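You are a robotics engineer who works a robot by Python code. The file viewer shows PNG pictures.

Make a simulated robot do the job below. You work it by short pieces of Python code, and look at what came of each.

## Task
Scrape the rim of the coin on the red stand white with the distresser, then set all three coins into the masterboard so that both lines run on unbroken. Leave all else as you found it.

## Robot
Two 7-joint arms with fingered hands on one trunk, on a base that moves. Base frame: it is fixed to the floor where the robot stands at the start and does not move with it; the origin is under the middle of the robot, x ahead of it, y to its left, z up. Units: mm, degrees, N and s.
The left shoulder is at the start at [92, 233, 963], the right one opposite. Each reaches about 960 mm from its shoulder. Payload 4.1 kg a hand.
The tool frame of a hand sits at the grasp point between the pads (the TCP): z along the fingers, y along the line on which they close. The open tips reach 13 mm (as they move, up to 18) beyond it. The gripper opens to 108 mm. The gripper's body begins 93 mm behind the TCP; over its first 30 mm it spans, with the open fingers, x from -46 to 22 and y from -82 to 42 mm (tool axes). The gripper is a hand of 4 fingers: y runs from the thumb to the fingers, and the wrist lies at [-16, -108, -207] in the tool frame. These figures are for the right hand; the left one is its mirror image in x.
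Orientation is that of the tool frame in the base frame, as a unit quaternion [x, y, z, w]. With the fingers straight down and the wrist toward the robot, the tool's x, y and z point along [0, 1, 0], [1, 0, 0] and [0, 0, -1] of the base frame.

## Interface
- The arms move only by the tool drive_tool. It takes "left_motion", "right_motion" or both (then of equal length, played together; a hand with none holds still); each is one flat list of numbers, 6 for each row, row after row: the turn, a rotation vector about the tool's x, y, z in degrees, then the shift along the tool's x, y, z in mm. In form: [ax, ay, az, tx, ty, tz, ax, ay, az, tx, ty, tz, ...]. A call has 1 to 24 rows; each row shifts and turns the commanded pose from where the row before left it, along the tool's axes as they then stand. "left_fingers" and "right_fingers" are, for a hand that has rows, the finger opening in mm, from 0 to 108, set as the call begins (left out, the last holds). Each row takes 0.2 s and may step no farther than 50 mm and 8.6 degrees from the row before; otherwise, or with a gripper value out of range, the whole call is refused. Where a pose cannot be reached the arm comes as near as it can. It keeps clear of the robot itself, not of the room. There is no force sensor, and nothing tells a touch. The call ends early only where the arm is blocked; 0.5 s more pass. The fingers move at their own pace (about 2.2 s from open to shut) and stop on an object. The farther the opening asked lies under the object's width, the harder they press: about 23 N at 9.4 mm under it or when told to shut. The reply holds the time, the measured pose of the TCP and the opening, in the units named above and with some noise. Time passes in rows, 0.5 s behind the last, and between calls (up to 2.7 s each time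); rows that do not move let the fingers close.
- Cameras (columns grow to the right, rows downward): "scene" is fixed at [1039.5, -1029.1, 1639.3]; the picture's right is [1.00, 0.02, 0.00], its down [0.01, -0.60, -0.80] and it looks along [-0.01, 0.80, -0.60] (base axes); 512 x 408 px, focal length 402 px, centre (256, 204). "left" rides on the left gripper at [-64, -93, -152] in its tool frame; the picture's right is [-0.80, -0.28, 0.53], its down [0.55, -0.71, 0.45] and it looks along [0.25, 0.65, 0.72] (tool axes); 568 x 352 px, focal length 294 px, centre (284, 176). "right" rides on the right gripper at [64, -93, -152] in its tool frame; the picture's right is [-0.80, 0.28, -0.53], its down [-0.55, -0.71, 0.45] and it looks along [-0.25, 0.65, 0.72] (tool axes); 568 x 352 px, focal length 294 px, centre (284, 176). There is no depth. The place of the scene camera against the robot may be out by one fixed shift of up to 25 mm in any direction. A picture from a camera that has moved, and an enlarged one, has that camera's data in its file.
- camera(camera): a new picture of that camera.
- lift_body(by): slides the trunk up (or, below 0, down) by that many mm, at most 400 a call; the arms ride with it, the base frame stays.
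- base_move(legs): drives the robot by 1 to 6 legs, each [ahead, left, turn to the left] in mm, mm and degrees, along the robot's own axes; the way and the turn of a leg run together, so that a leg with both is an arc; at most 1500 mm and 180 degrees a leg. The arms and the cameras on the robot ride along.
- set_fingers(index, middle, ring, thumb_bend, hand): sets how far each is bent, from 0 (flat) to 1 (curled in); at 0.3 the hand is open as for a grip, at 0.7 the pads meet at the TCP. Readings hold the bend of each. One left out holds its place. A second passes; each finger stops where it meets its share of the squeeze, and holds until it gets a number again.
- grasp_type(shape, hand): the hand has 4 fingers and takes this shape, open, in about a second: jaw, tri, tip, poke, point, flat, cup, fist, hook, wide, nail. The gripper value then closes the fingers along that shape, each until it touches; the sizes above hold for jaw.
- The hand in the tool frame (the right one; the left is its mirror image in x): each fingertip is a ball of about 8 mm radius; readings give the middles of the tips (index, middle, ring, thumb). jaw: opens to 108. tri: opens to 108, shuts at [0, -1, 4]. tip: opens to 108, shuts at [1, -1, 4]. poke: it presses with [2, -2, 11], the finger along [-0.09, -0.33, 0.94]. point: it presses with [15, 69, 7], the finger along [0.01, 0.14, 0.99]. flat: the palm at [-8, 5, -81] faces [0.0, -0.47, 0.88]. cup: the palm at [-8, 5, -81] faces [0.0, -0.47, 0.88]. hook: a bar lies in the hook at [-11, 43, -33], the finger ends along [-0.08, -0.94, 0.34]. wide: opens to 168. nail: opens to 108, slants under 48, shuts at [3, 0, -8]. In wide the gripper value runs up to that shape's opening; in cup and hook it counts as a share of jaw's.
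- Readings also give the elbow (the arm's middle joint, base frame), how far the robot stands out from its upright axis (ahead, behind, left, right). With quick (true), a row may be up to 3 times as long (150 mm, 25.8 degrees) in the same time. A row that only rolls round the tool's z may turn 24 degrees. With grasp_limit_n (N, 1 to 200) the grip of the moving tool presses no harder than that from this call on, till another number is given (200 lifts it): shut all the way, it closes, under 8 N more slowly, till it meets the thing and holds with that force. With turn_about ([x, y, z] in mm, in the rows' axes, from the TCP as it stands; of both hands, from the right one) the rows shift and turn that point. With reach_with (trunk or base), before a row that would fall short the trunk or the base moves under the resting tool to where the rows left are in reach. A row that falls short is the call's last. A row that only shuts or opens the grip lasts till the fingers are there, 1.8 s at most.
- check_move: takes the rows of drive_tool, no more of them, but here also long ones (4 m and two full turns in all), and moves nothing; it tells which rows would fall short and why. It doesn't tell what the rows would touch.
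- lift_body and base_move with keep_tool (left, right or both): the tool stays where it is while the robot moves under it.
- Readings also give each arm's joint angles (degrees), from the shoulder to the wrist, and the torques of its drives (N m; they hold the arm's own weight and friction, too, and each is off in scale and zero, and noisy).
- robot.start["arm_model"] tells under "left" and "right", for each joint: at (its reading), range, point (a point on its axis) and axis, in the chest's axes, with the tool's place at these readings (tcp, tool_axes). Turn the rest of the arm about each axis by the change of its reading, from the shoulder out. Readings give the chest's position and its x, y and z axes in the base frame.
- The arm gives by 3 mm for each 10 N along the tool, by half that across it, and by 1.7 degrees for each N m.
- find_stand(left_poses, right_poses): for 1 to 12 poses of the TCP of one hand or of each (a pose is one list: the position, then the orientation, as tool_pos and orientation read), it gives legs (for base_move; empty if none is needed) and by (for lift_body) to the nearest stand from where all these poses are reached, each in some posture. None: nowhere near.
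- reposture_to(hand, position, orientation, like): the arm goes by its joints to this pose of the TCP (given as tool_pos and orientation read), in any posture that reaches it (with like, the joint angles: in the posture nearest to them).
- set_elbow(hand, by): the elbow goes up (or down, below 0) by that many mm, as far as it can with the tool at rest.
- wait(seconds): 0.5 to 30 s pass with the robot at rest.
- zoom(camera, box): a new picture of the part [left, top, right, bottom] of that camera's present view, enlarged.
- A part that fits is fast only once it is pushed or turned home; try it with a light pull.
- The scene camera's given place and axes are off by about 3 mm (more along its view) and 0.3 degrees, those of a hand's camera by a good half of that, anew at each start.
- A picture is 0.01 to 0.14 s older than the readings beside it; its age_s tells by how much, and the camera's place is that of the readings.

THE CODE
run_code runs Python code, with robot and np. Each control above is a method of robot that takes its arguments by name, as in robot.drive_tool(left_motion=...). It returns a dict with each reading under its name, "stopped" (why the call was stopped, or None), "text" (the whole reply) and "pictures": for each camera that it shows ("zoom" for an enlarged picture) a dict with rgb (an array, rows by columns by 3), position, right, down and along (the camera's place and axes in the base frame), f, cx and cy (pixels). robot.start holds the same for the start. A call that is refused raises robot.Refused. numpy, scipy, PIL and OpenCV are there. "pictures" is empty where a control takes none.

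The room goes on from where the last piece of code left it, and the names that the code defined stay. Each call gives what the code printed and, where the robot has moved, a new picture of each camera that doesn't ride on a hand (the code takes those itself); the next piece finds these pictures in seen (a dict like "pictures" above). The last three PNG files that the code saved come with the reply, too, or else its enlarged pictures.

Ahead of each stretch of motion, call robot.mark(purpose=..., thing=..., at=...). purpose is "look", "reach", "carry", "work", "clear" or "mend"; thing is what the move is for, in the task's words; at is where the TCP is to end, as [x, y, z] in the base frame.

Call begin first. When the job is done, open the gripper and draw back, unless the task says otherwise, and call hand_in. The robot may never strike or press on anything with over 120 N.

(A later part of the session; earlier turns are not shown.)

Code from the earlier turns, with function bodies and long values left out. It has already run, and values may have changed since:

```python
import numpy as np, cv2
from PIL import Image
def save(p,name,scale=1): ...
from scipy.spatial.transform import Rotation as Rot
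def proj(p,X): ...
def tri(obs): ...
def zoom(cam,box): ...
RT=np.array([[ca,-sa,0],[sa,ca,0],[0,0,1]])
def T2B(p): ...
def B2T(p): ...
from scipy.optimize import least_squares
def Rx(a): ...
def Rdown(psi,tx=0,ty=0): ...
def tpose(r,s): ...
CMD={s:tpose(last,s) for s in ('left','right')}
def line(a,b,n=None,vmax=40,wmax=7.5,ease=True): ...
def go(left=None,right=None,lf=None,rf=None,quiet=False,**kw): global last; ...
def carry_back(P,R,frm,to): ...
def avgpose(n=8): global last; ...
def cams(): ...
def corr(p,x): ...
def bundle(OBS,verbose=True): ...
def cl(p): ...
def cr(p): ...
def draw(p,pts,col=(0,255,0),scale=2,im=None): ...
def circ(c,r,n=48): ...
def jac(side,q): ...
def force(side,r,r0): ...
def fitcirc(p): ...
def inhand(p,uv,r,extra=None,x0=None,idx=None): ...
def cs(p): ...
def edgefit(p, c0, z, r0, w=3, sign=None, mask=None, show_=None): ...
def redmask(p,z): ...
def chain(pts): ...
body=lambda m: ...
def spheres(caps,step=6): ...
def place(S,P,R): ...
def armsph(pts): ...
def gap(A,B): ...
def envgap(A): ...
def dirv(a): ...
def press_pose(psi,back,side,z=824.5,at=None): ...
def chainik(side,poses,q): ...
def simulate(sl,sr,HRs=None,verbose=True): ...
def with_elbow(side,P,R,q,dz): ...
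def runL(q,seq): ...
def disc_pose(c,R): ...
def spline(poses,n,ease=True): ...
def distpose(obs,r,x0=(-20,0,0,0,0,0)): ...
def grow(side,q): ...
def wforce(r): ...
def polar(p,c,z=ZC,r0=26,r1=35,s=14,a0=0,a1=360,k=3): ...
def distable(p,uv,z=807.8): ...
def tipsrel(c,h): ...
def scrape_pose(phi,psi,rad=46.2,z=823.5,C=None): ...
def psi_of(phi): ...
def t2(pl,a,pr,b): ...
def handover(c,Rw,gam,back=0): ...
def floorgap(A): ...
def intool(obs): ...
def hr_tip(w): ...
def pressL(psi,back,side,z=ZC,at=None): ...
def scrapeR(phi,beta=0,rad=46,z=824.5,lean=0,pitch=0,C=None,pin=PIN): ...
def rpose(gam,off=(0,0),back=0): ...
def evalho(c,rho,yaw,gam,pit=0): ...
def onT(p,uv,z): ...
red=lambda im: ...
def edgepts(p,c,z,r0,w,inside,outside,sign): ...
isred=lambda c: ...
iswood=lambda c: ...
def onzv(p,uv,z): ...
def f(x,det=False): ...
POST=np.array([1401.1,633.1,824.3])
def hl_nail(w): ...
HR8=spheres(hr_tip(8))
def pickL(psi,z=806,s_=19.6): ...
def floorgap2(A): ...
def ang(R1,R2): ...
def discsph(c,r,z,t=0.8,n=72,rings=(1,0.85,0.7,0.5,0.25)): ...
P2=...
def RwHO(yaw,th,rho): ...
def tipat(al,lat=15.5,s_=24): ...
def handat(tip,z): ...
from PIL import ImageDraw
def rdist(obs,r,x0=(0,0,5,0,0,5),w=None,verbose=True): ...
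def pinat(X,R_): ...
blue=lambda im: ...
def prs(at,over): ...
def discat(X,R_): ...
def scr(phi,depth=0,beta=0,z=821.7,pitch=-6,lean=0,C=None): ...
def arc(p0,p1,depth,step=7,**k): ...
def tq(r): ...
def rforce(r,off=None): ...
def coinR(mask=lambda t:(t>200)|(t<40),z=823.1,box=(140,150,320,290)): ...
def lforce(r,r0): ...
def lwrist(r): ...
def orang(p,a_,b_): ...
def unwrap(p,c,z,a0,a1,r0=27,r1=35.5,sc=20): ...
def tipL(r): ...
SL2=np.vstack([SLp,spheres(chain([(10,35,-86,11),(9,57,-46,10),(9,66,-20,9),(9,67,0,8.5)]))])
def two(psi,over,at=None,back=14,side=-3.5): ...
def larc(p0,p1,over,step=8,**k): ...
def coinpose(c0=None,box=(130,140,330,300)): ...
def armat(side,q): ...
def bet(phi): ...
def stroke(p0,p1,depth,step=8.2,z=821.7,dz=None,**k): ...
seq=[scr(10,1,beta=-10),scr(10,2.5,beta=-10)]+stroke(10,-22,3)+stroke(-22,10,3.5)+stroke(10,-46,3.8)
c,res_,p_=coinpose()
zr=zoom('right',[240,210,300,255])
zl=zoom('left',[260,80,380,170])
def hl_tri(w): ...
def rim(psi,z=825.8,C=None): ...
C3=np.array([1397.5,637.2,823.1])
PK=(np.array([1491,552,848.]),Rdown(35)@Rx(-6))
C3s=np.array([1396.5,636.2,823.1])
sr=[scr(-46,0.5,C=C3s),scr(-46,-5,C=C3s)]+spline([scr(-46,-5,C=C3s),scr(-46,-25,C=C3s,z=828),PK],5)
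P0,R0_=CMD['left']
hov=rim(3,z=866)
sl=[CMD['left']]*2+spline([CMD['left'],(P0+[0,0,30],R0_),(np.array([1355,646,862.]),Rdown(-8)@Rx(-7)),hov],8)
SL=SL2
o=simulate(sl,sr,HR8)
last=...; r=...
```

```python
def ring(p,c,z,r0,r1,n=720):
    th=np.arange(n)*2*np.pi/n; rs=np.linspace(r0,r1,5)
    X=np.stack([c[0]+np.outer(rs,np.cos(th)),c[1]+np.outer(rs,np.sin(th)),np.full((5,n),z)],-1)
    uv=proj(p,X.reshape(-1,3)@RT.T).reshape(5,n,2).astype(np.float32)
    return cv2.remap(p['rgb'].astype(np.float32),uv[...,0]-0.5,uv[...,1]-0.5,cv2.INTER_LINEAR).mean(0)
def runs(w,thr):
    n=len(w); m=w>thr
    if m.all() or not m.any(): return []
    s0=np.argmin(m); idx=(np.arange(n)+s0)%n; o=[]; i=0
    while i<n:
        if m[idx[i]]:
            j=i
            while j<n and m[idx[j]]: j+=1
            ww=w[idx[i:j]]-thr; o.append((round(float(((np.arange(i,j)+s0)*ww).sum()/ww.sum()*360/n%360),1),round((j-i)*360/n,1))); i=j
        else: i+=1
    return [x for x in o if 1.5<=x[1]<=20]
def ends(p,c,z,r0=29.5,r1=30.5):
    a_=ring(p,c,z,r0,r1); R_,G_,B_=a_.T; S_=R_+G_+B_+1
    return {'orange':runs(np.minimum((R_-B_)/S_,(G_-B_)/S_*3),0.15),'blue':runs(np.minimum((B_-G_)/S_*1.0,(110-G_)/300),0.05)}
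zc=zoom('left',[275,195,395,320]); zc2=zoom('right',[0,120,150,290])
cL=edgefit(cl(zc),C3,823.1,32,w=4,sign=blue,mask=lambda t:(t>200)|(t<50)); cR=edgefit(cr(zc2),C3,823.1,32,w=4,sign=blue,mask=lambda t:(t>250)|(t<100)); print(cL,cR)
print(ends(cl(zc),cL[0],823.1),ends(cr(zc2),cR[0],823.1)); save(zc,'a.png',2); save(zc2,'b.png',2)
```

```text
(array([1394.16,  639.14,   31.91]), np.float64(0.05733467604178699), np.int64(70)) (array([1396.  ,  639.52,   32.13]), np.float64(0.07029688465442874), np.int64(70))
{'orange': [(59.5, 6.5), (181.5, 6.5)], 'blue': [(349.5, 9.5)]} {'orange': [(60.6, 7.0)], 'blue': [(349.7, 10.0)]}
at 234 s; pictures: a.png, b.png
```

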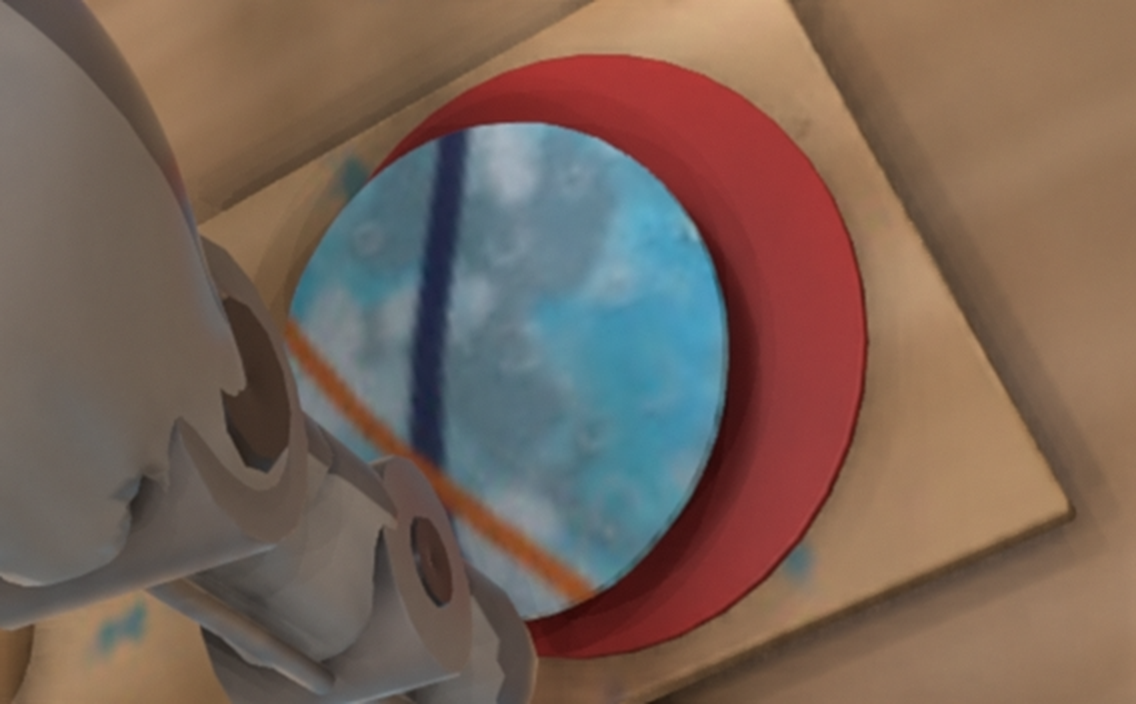

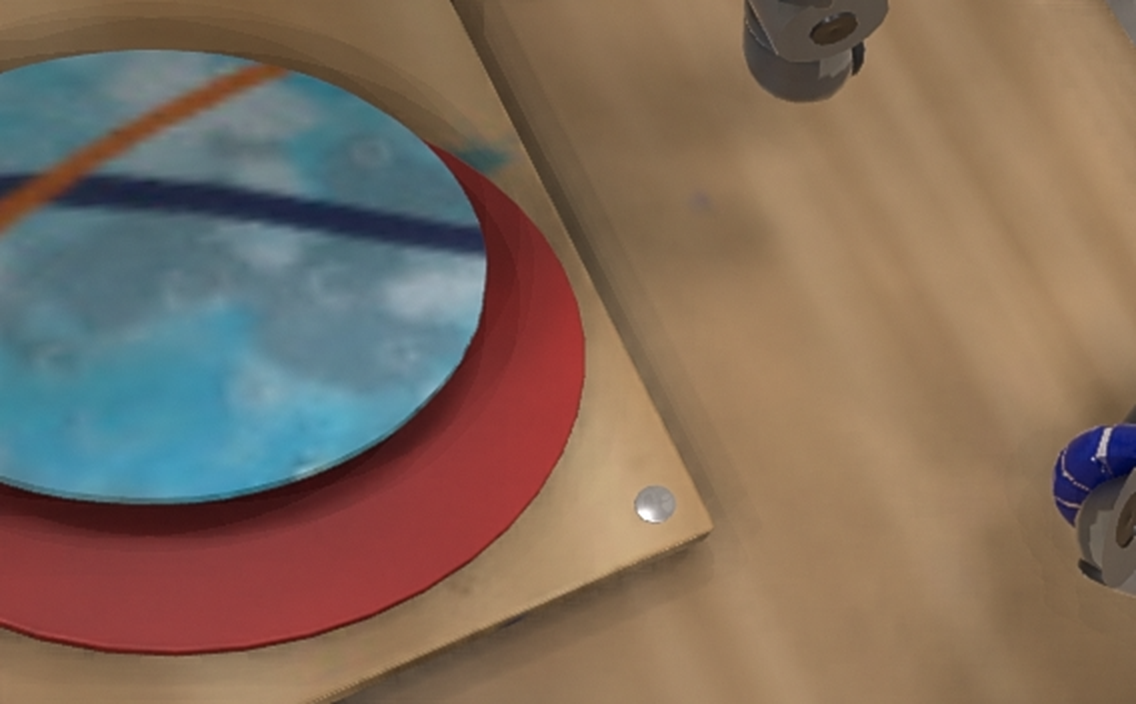

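```python
C3=np.array([1395.2,639.3,823.1]); SL=hl_tri(90)
g=rim(7,z=825.3); g=(g[0]+[-0.7,0,0],g[1])
sl=line(CMD['left'],g,6); o=simulate(sl,[CMD['right']],HR8,verbose=False); print(o[:,0].round())
r=go(left=sl,lf=76,grasp_limit_n=6); P,R=tpose(r,'left'); T_=np.array(r['left_fingertips'])@R.T+P; print(r['left_fingertips'],T_[[0,1,3]],np.linalg.norm((T_-C3)[[0,1,3],:2],axis=1))
zc=zoom('left',[240,120,400,300]); zc2=zoom('right',[0,110,170,290]); save(zc,'a.png',2); save(zc2,'b.png',2)
```

```text
[21. 19. 18. 18. 18. 18.]
{'time': 235.7, 'stopped': None}
left T [1395.84  638.15  824.7 ] psi 7.0 z [  -0.5    0.2 -100. ] w 76.9 q [ 30.  13. -38. 100.  12. -80.  31.] elbow [970. 704. 918.]
right T [1491.21  553.59  846.6 ] psi 35.1 z [  8.2   6.2 -99.5] w 0.6 q [ 55.  39. -76. 101.  20. -65.  79.] elbow [1375.  126. 1079.]
left err [ 1.75 -0.4  -0.6 ] [0.14 0.31 0.02]
[[-9.0, 45.4, 5.1], [9.5, 46.0, 4.1], [26.7, -8.2, -59.9], [5.2, -44.6, 2.5]] [[1441.97  634.77  819.34]
 [1440.31  653.21  820.39]
 [1350.93  637.87  822.44]] [46.99 47.21 44.3 ]
at 236 s; pictures: scene, a.png, b.png
```

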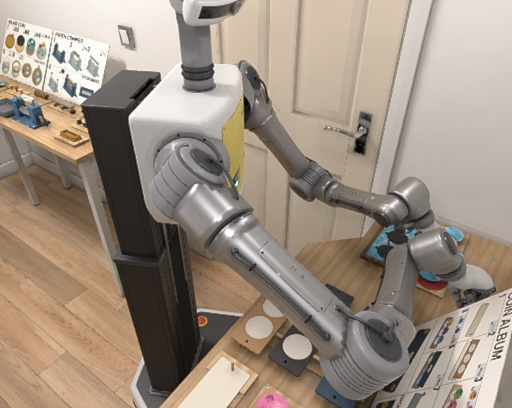

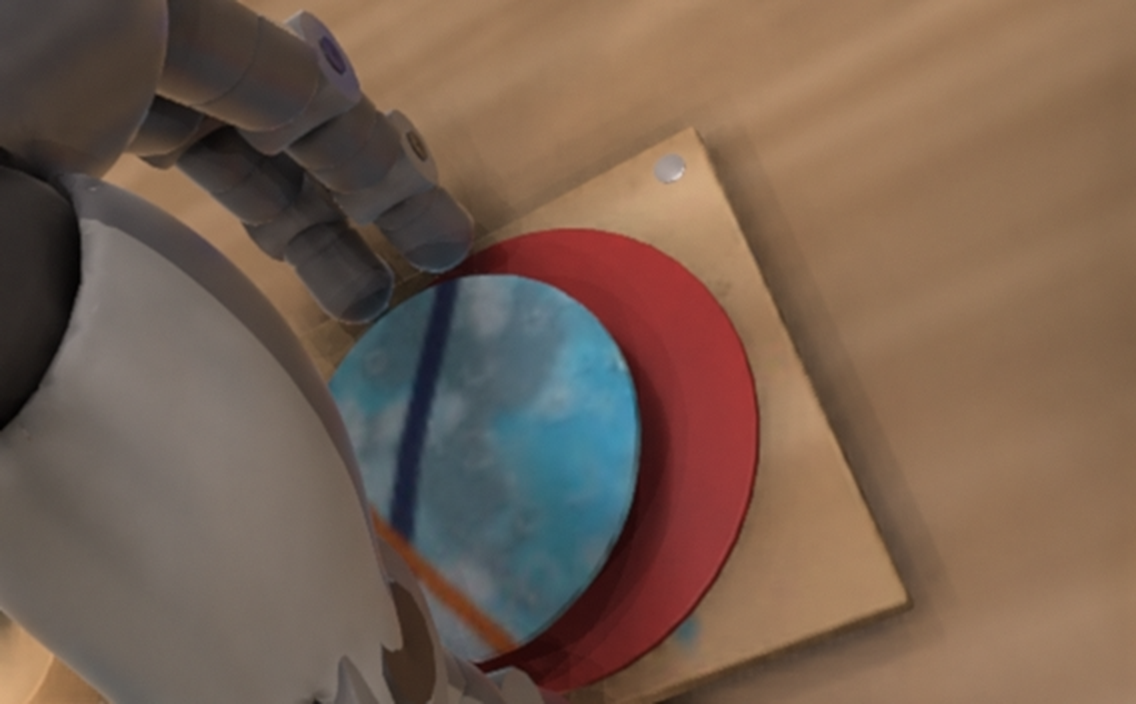

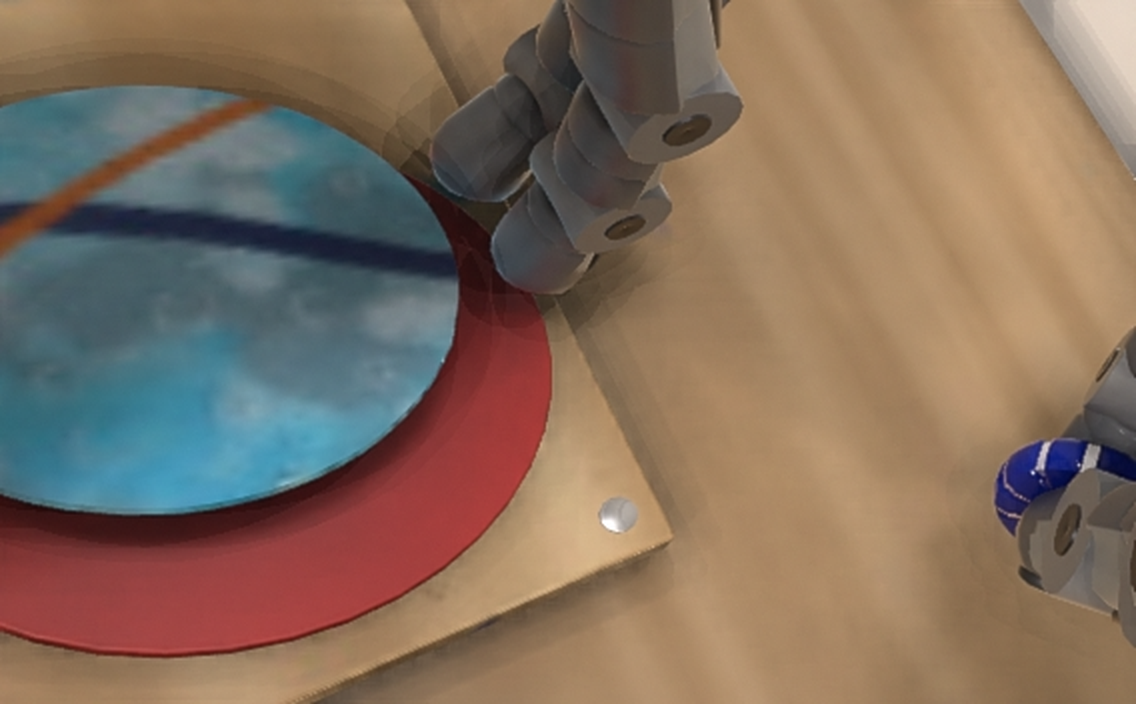

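```python
g=(CMD['left'][0]+[-0.8,0,1.2],CMD['left'][1])
r=go(left=[g]*5,lf=52,grasp_limit_n=6); P,R=tpose(r,'left'); T_=np.array(r['left_fingertips'])@R.T+P; print(r['left_fingertips'],T_[[0,1,3]])
zc=zoom('left',[240,120,400,300]); zc2=zoom('right',[0,110,170,290]); save(zc,'a.png',2); save(zc2,'b.png',2)
print(edgefit(cl(zc),C3,823.1,32,w=4,sign=blue,mask=lambda t:(t>200)&(t<335)),edgefit(cr(zc2),C3,823.1,32,w=4,sign=blue,mask=lambda t:((t>250)&(t<335))|((t>45)&(t<100))))
```

```text
{'time': 237.2, 'stopped': None}
left T [1394.21  637.87  826.3 ] psi 7.0 z [  -0.4    0.2 -100. ] w 51.2 q [ 30.  14. -38. 100.  12. -80.  31.] elbow [970. 704. 918.]
right T [1491.12  553.53  846.6 ] psi 35.1 z [  8.2   6.2 -99.5] w 0.6 q [ 55.  39. -76. 101.  20. -65.  79.] elbow [1375.  126. 1079.]
left err [ 0.92 -0.67 -0.2 ] [0.09 0.21 0.02]
[[-9.2, 31.5, 3.4], [10.6, 32.7, 2.4], [26.8, -7.4, -66.6], [2.7, -30.4, 1.9]] [[1426.58  632.6   822.77]
 [1425.36  652.39  823.81]
 [1363.7   636.84  824.51]]
(array([1394.34,  637.66,   31.17]), np.float64(1.1060375348742468), np.int64(45)) (array([1399.08,  643.91,   30.76]), np.float64(0.6453185708536555), np.int64(46))
at 237 s; pictures: scene, a.png, b.png
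```

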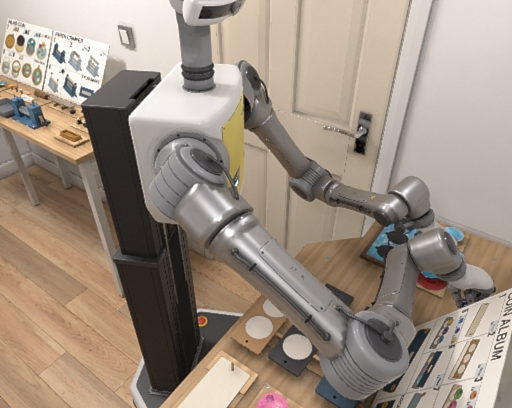

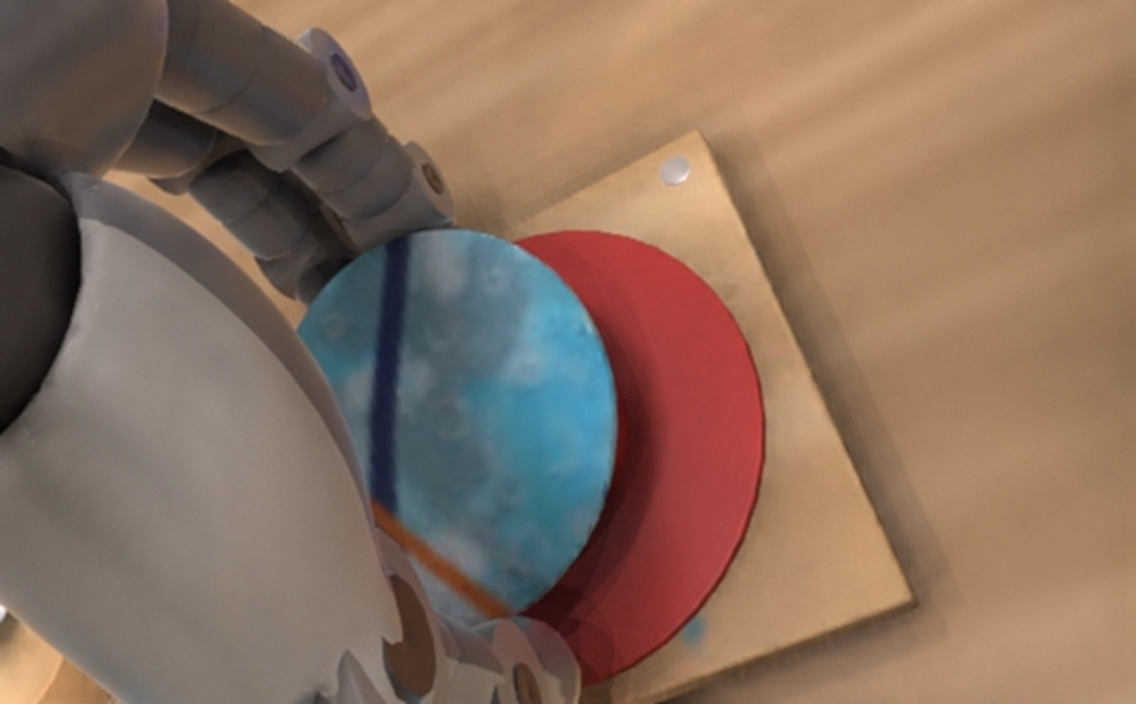

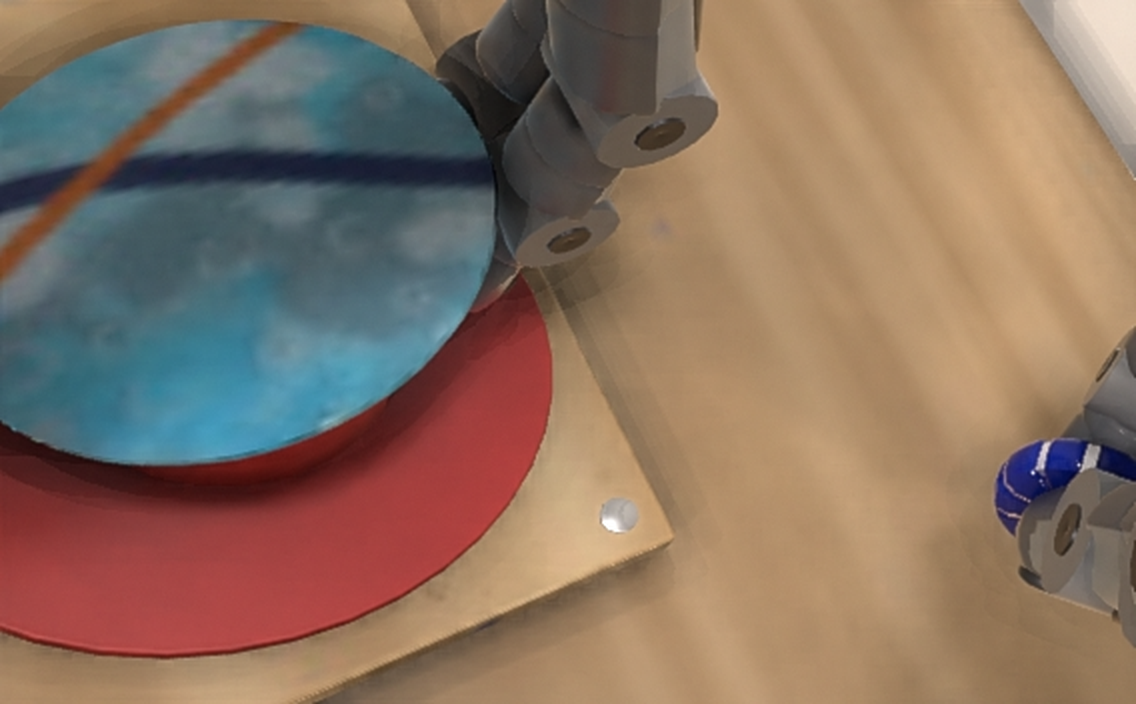

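```python
pts=[]
for a_,b_ in (((398,240),(490,172)),((384,507),(103,168)),((588,328),(332,428)),((493,275),(413,297)),((334,323),(381,94))):
    X,res_=tri([(cl(zc),a_[0]/2,a_[1]/2),(cr(zc2),b_[0]/2,b_[1]/2)]); print(B2T(X),res_); pts.append(B2T(X))
pts=np.array(pts); co=np.linalg.lstsq(np.c_[pts[:,:2]-[1395,639],np.ones(5)],pts[:,2],rcond=None)[0]; print(co)
zs=zoom('scene',[405,250,455,300]); save(zs,'a.png',2); Lz,Rz_=cams(); save(Lz,'b.png',2)
```

```text
[1429.69  635.51  840.8 ] [np.float64(1.9), np.float64(1.9)]
[1391.68  653.52  828.75] [np.float64(1.2), np.float64(1.2)]
[1402.26  609.91  832.04] [np.float64(0.3), np.float64(0.3)]
[1414.24  620.35  839.76] [np.float64(1.1), np.float64(1.1)]
[1421.46  651.28  839.83] [np.float64(2.0), np.float64(2.0)]
[  0.34  -0.02 830.34]
at 238 s; pictures: a.png, b.png
```

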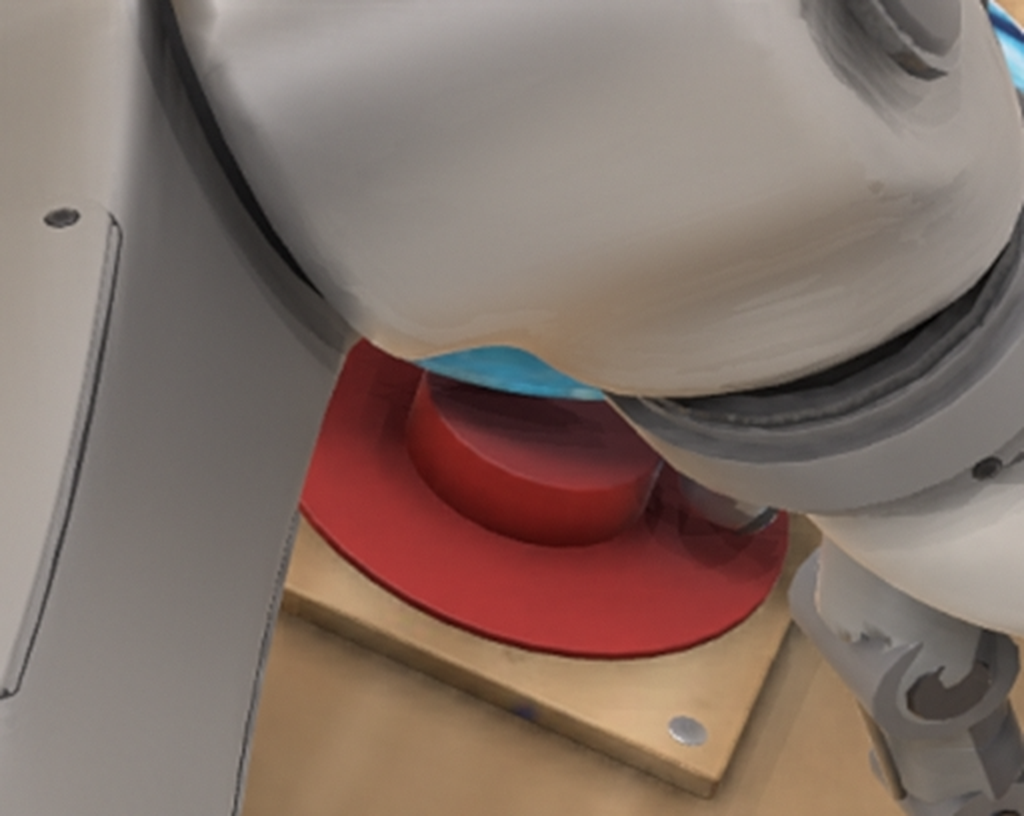

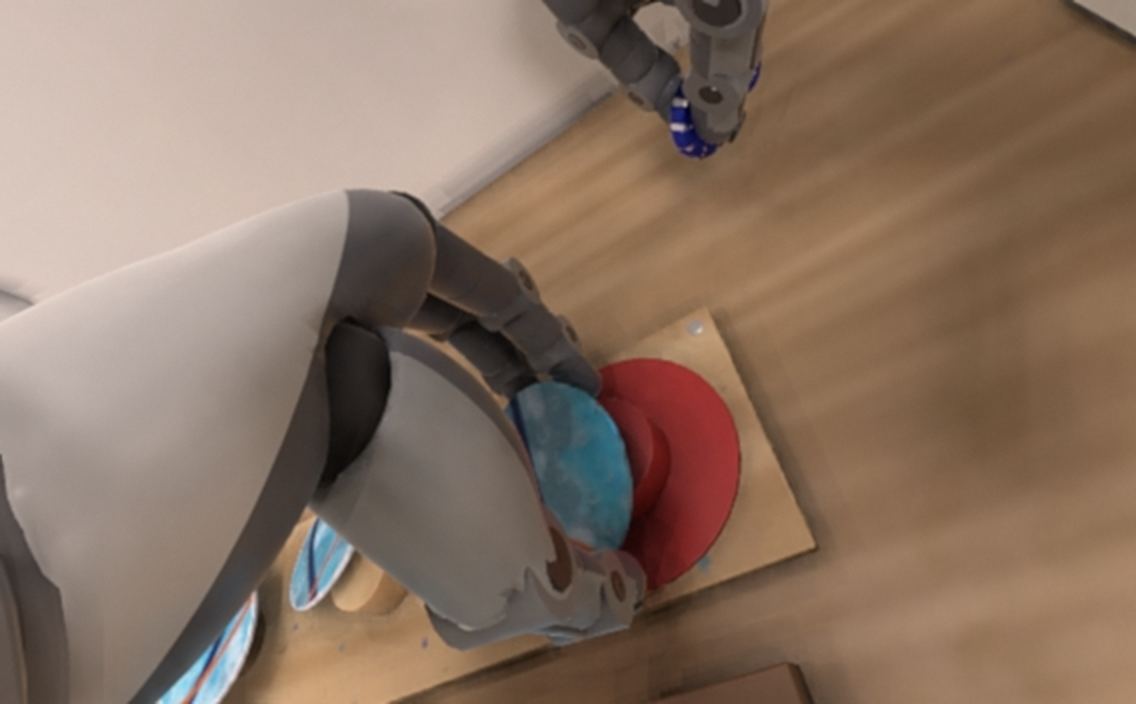

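```python
zc=zoom('left',[225,160,375,310]); zc2=zoom('right',[0,90,170,290]); save(zc,'a.png',2); save(zc2,'b.png',2); Lz,Rz_=cams(); save(Rz_,'c.png',2)
```

```text
at 238 s; pictures: a.png, b.png, c.png
```

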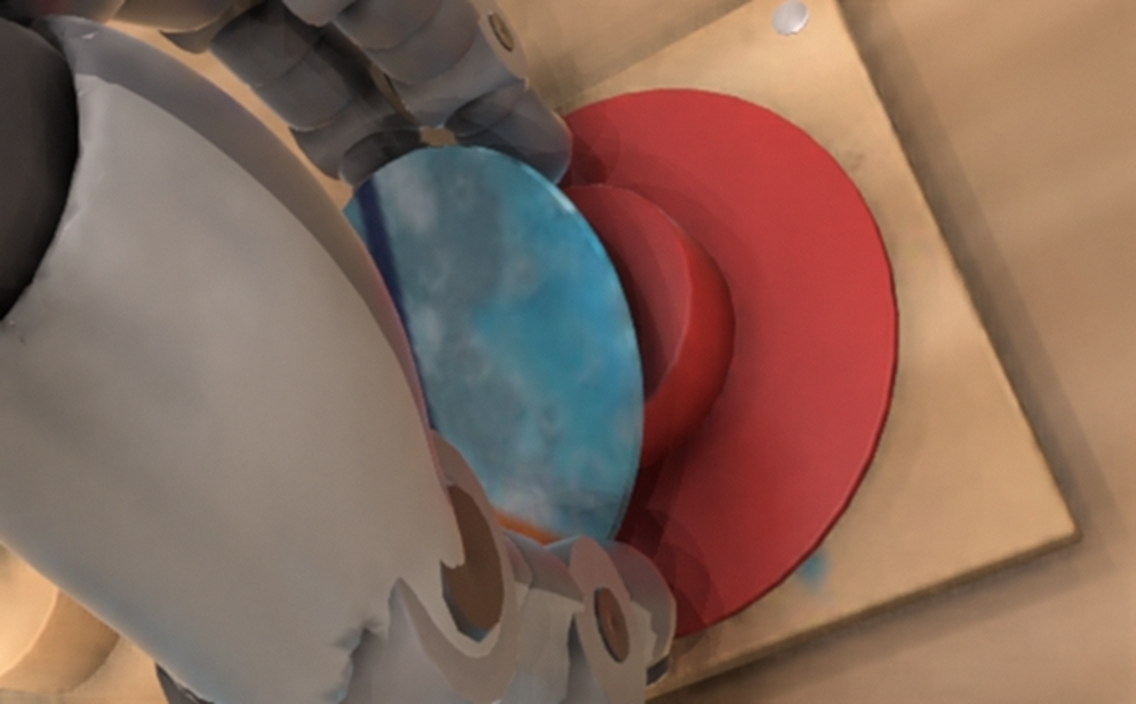

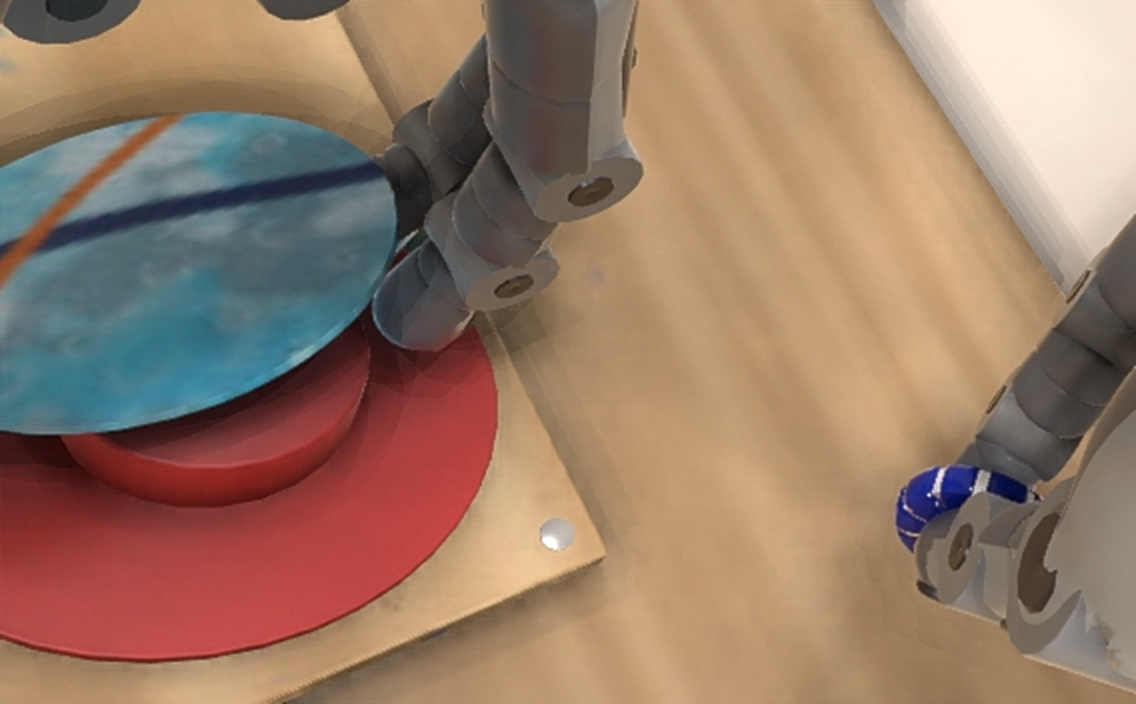

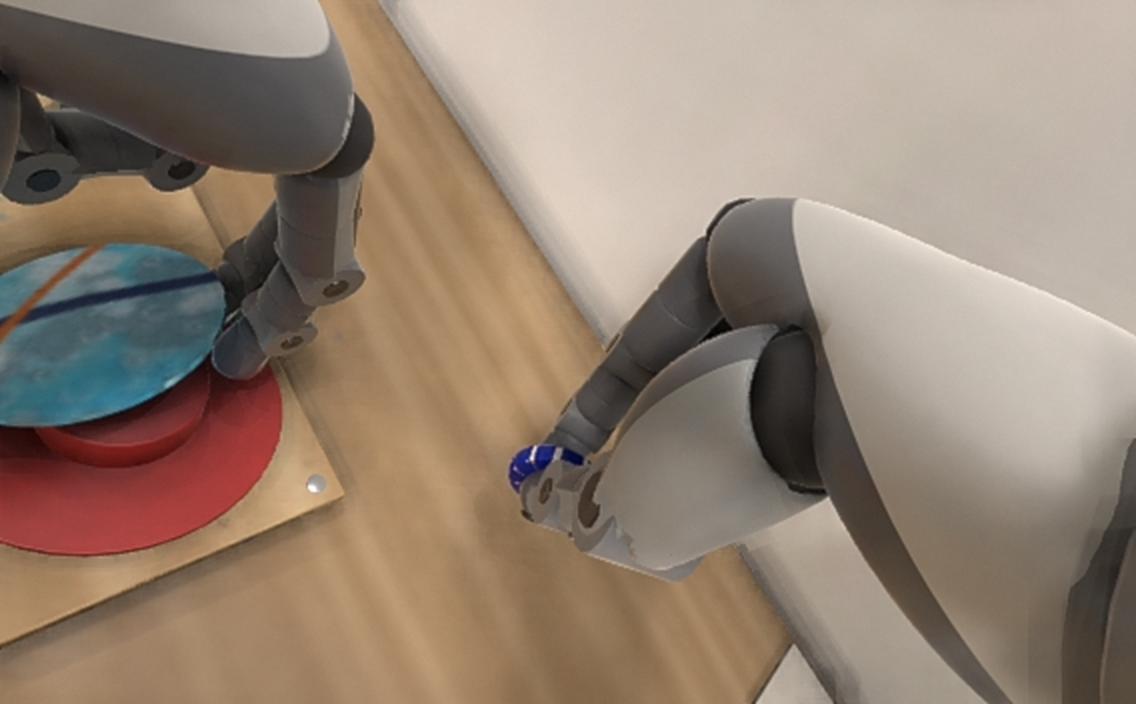

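```python
def fit3d(obs,x0,r=31.9):
    th=np.linspace(0,2*np.pi,1440,endpoint=False)
    def circle(x):
        R_=Rot.from_rotvec(np.radians([x[3],x[4],0])).as_matrix(); return x[:3]+(r*np.c_[np.cos(th),np.sin(th),0*th])@R_.T,R_
    def f(x):
        X,_=circle(x); o=[]
        for p,pts in obs:
            uv=proj(p,X@RT.T)*2; dist=np.linalg.norm(B2T(p['position'])-x[:3])
            for q in pts:
                d=np.linalg.norm(uv-q,axis=1); k=d.argmin(); t=uv[(k+1)%len(uv)]-uv[k-1]; t/=np.linalg.norm(t)
                e=np.array(q)-uv[k]; o.append((e[0]*t[1]-e[1]*t[0])/2*dist/p['f'])
        return np.array(o)
    s=least_squares(f,np.array(x0,float),loss='soft_l1',diff_step=1e-5,x_scale=1); X,R_=circle(s.x)
    print('centre',s.x[:3],'normal',R_[:,2],'tilt',np.degrees(np.arccos(R_[2,2])).round(1),'res',np.abs(s.fun).max().round(2),'low',X[X[:,2].argmin()],'high',X[X[:,2].argmax()]); return s.x,R_
pl_=[(345,208),(385,165),(450,146),(520,160),(575,207),(615,275),(636,350),(640,430),(628,500)]
pr_=[(0,166),(100,128),(210,111),(320,130),(385,175),(396,230),(370,297),(300,361),(200,408),(100,430),(0,428)]
xc,Rc_=fit3d([(cl(zc),pl_),(cr(zc2),pr_)],(1392,652,826,-20,-10))
for a_,b_ in (((368,187),(378,172)),((567,205),(305,355))):
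    X,res_=tri([(cl(zc),a_[0]/2,a_[1]/2),(cr(zc2),b_[0]/2,b_[1]/2)]); print(B2T(X),res_)
r=robot.wait(seconds=0.5) if False else last
P,R=tpose(last,'left'); print(np.array(last['left_fingertips'])@R.T+P)
print('post top',edgefit(cr(zc2),POST,821.5,20,w=3,sign=lambda im:-im[...,1],mask=lambda t:(t>260)&(t<340)))
```

```text
centre [1398.33  650.83  825.12] normal [-0.3   0.29  0.91] tilt 24.7 res 0.4 low [1377.65  671.14  811.8 ] high [1419.01  630.51  838.44]
[1429.21  655.28  832.12] [np.float64(0.2), np.float64(0.2)]
[1406.94  622.98  836.93] [np.float64(0.2), np.float64(0.2)]
[[1426.58  632.6   822.77]
 [1425.36  652.39  823.81]
 [1383.83  663.46  892.98]
 [1363.7   636.84  824.51]]
post top (array([1401.78,  634.18,   18.98]), np.float64(0.14364882943778667), np.int64(27))
at 238 s; pictures: none, as the robot has not moved
```

```python
P,R=tpose(last,'left'); T_=np.array(last['left_fingertips'])@R.T+P
def drawsph(p,S,name,sc=2):
    im=Image.fromarray(p['rgb']).resize((p['rgb'].shape[1]*sc,p['rgb'].shape[0]*sc),Image.LANCZOS); d=ImageDraw.Draw(im)
    for s_ in S:
        X=T2B(s_[:3]); uv=proj(p,np.array(X))*sc; rr=s_[3]*p['f']/np.dot(np.array(X)-p['position'],p['along'])*sc
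        d.ellipse([uv[0]-rr,uv[1]-rr,uv[0]+rr,uv[1]+rr],outline='lime')
    im.save(name)
z1=zoom('left',[260,165,330,215]); z2=zoom('right',[85,135,175,205])
drawsph(cl(z1),np.c_[T_,[8]*4],'a.png'); drawsph(cr(z2),np.c_[T_,[8]*4],'b.png')
```

```text
at 238 s; pictures: a.png, b.png
```

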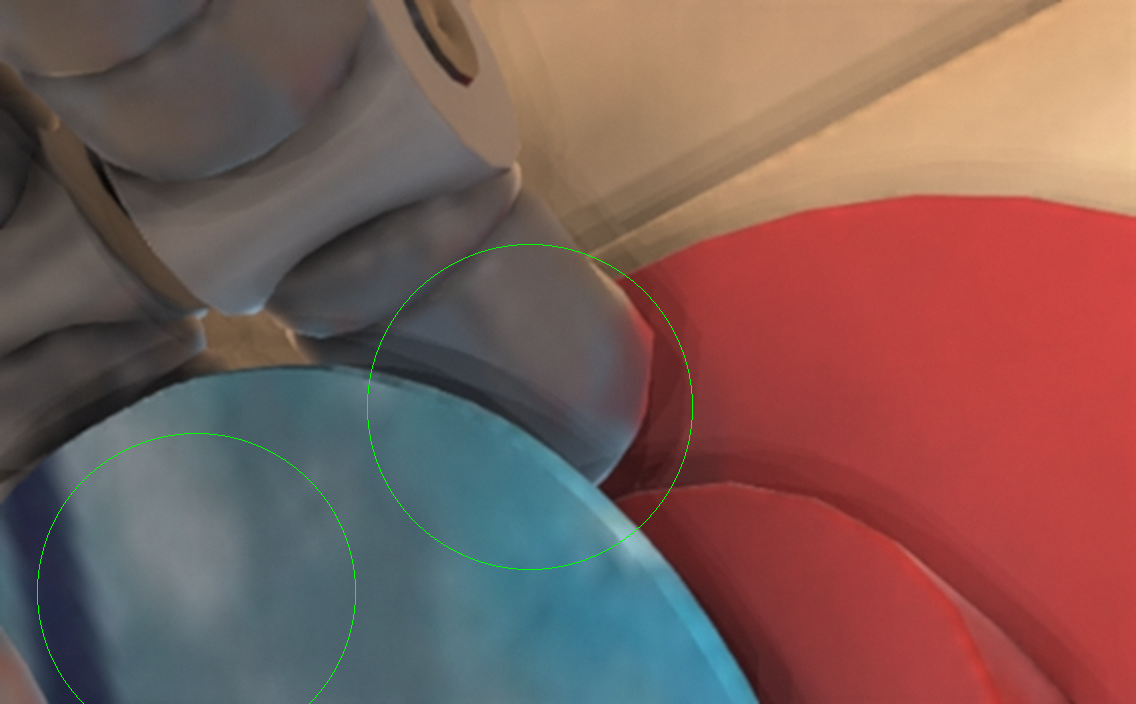

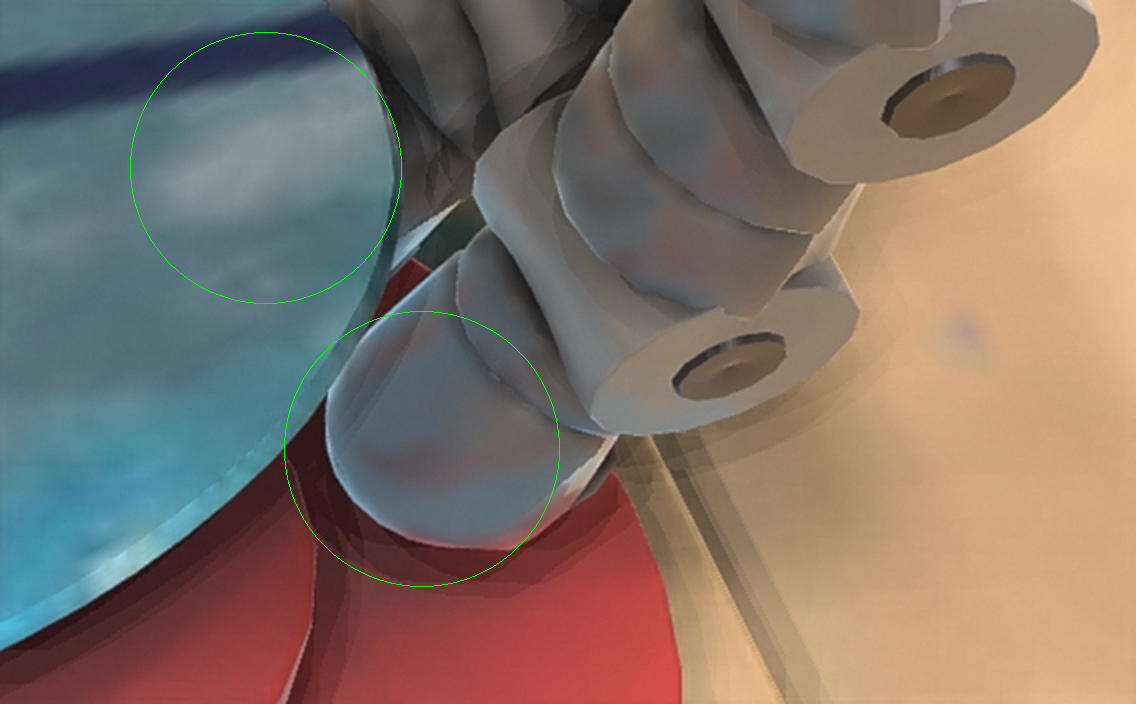

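```python
P0,R0_=CMD['left']
robot.mark(purpose='mend',thing='coin on the red stand',at=list(T2B(P0+[1,-11,-3])))
r=go(left=[(P0+[0.5,-3,-1],R0_),(P0+[1,-7,-2],R0_),(P0+[1.5,-9,-3],R0_)],quiet=True)
zc=zoom('left',[225,160,375,310]); save(zc,'a.png',2); zc2=zoom('right',[0,90,170,290]); save(zc2,'b.png',2); print(r['left_fingertips'])
```

```text
left err [ 0.23  0.27 -0.6 ] [0.14 0.31 0.02]
[[-8.6, 34.5, 4.6], [10.7, 32.8, 3.5], [27.3, -8.2, -59.9], [2.8, -34.5, 2.8]]
at 239 s; pictures: scene, a.png, b.png
```

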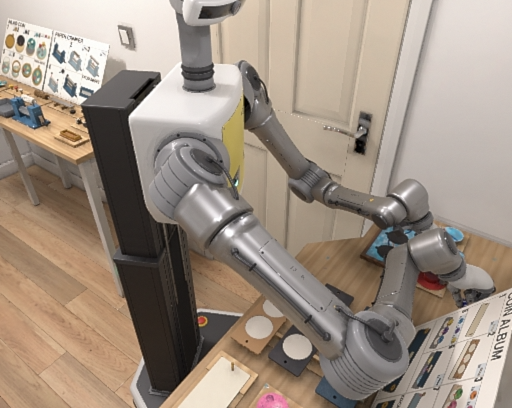

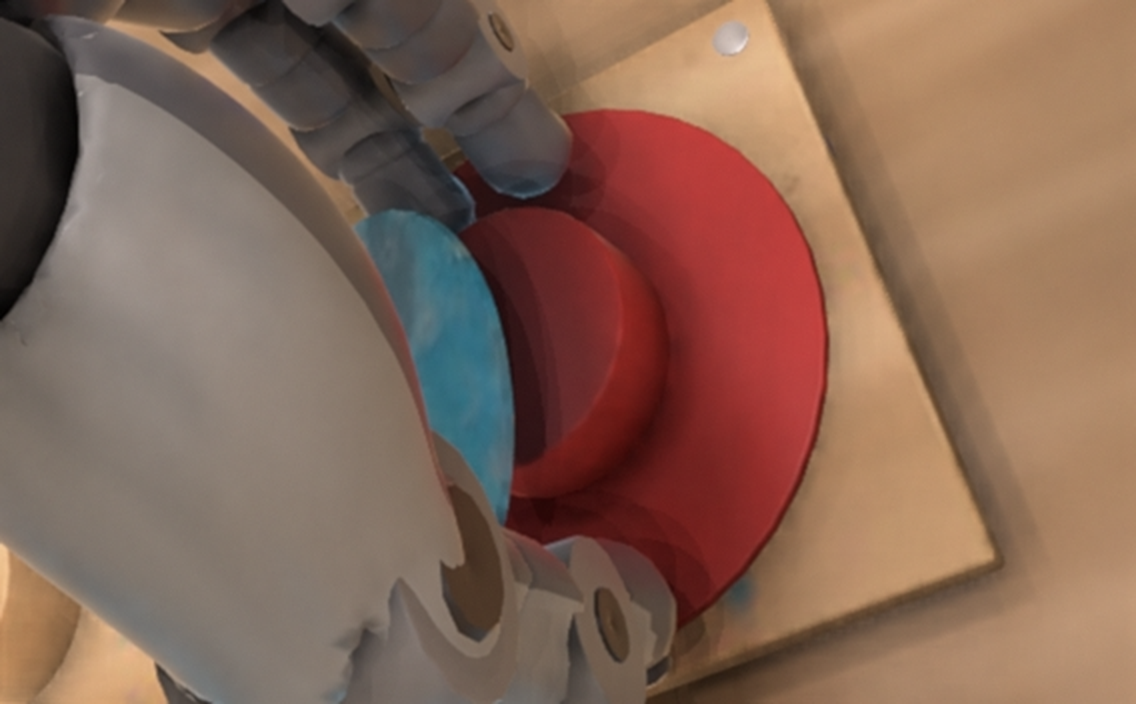

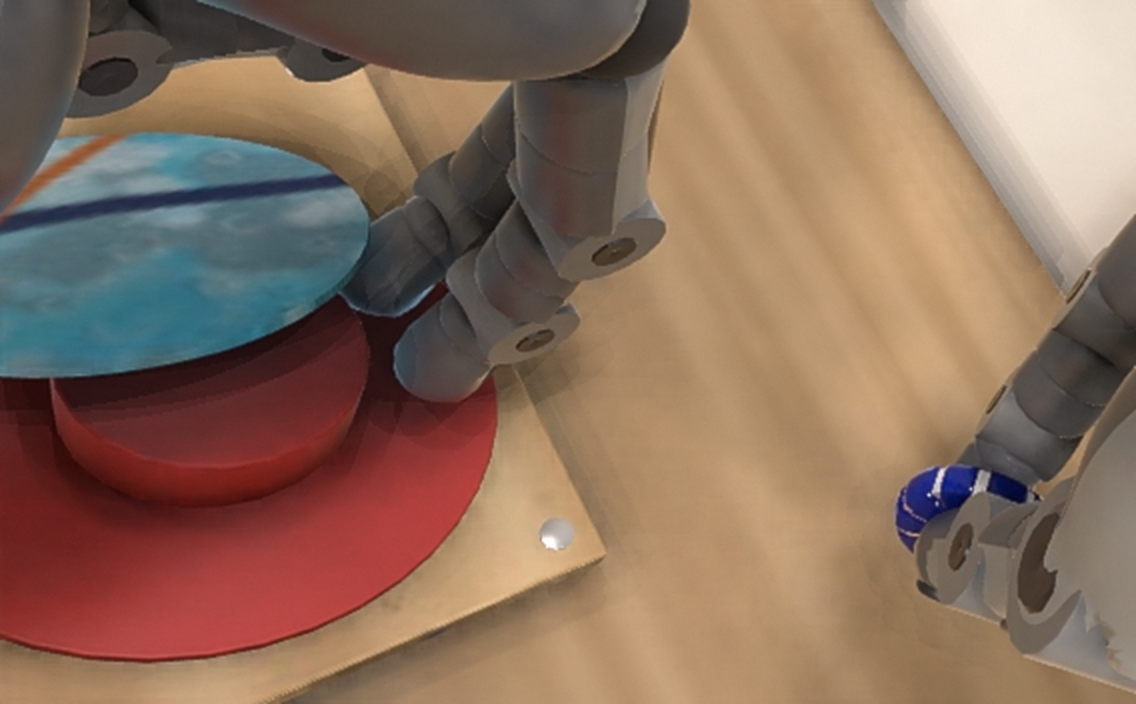

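```python
zc=zoom('left',[225,160,375,310]); zc2=zoom('right',[0,90,170,290]); save(zc,'a.png',2); save(zc2,'b.png',2)
pl_=[(358,224),(400,210),(440,222),(475,260),(500,320),(513,400),(512,480)]
pr_=[(100,135),(170,133),(260,148),(335,178),(368,220),(350,275),(290,322),(200,358),(100,376),(0,376)]
xc,Rc_=fit3d([(cl(zc),pl_),(cr(zc2),pr_)],(1395,657,822,-28,-8))
P,R=tpose(last,'left'); print(np.array(last['left_fingertips'])@R.T+P)
```

```text
centre [1396.91  658.58  817.28] normal [-0.08  0.39  0.92] tilt 23.5 res 0.66 low [1391.33  687.31  804.58] high [1402.49  629.86  829.98]
[[1430.28  625.5   818.1 ]
 [1426.24  644.45  819.27]
 [1383.87  655.76  882.93]
 [1360.42  628.38  820.29]]
at 239 s; pictures: a.png, b.png
```

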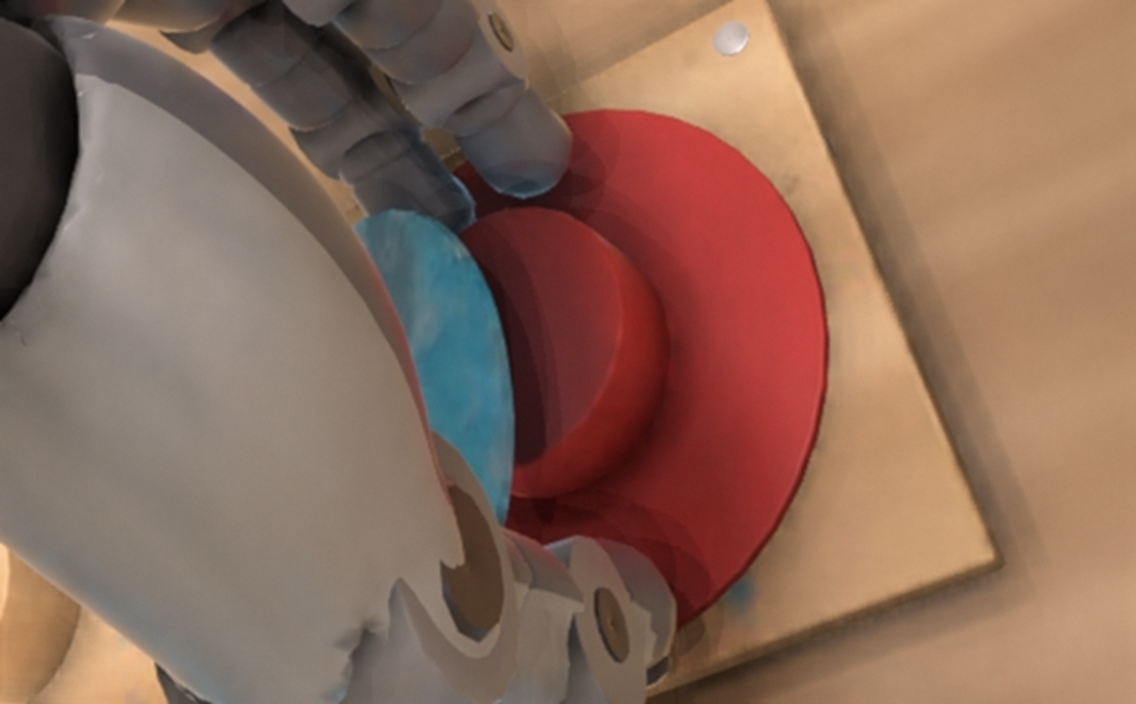

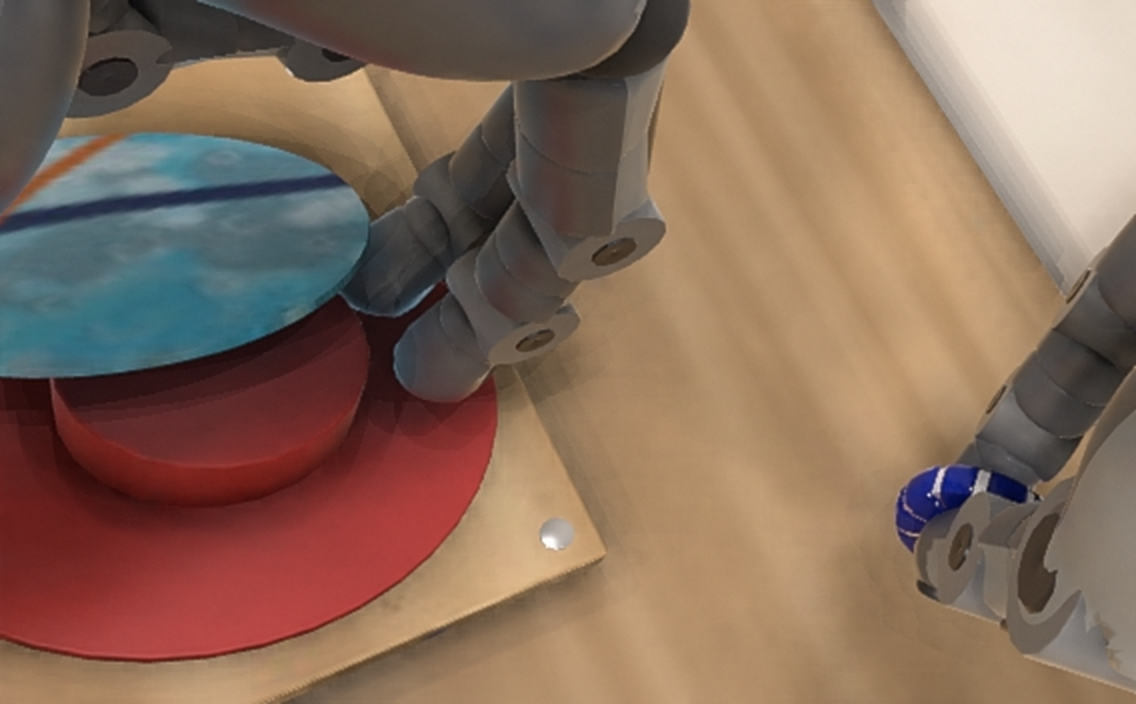

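```python
P0,R0_=CMD['left']; hv=(np.array([1290,640,856.]),Rdown(0))
sl=[(P0+[0.5,-1,0],R0_)]*3+spline([(P0+[0.5,-1,0],R0_),(P0+[0,-1,30],R0_),(np.array([1360,634,866.]),Rdown(4)),hv],9)
SL=hl_tri(80); o=simulate(sl,[CMD['right']],HR8,verbose=False); print(o[:,0].round(),o[:,7].round())
robot.mark(purpose='mend',thing='coin on the red stand',at=list(T2B(hv[0])))
r=go(left=sl,lf=82)
r=robot.grasp_type(shape='flat',hand='left'); last=r; print(r['left_fingertips'],r['left_bend'],r['left_gripper_width'])
Lz,Rz_=cams(); save(Lz,'a.png',2); save(Rz_,'b.png',2)
```

```text
[14. 14. 14. 11. 10. 19. 43. 53. 58. 63. 69. 74.] [699. 699. 699. 700. 702. 707. 715. 721. 725. 729. 732. 733.]
{'time': 242.0, 'stopped': None}
left T [1290.98  638.88  855.5 ] psi 0.0 z [   0.4   -0.  -100. ] w 85.3 q [ 20.  21. -37. 122.  16. -88.  26.] elbow [888. 732. 898.]
right T [1491.1  553.4  846.7] psi 35.1 z [  8.4   6.  -99.5] w 0.5 q [ 55.  39. -76. 101.  20. -65.  79.] elbow [1375.  126. 1079.]
left err [ 0.98 -1.12 -0.5 ] [-0.01 -0.26  0.04]
[[-12.0, 99.5, -22.0], [10.8, 107.7, -15.6], [34.3, 94.1, -15.7], [-13.6, 50.7, -26.7]] [0.04, 0.05, 0.08, 0.32] 103.7
at 243 s; pictures: scene, a.png, b.png
```

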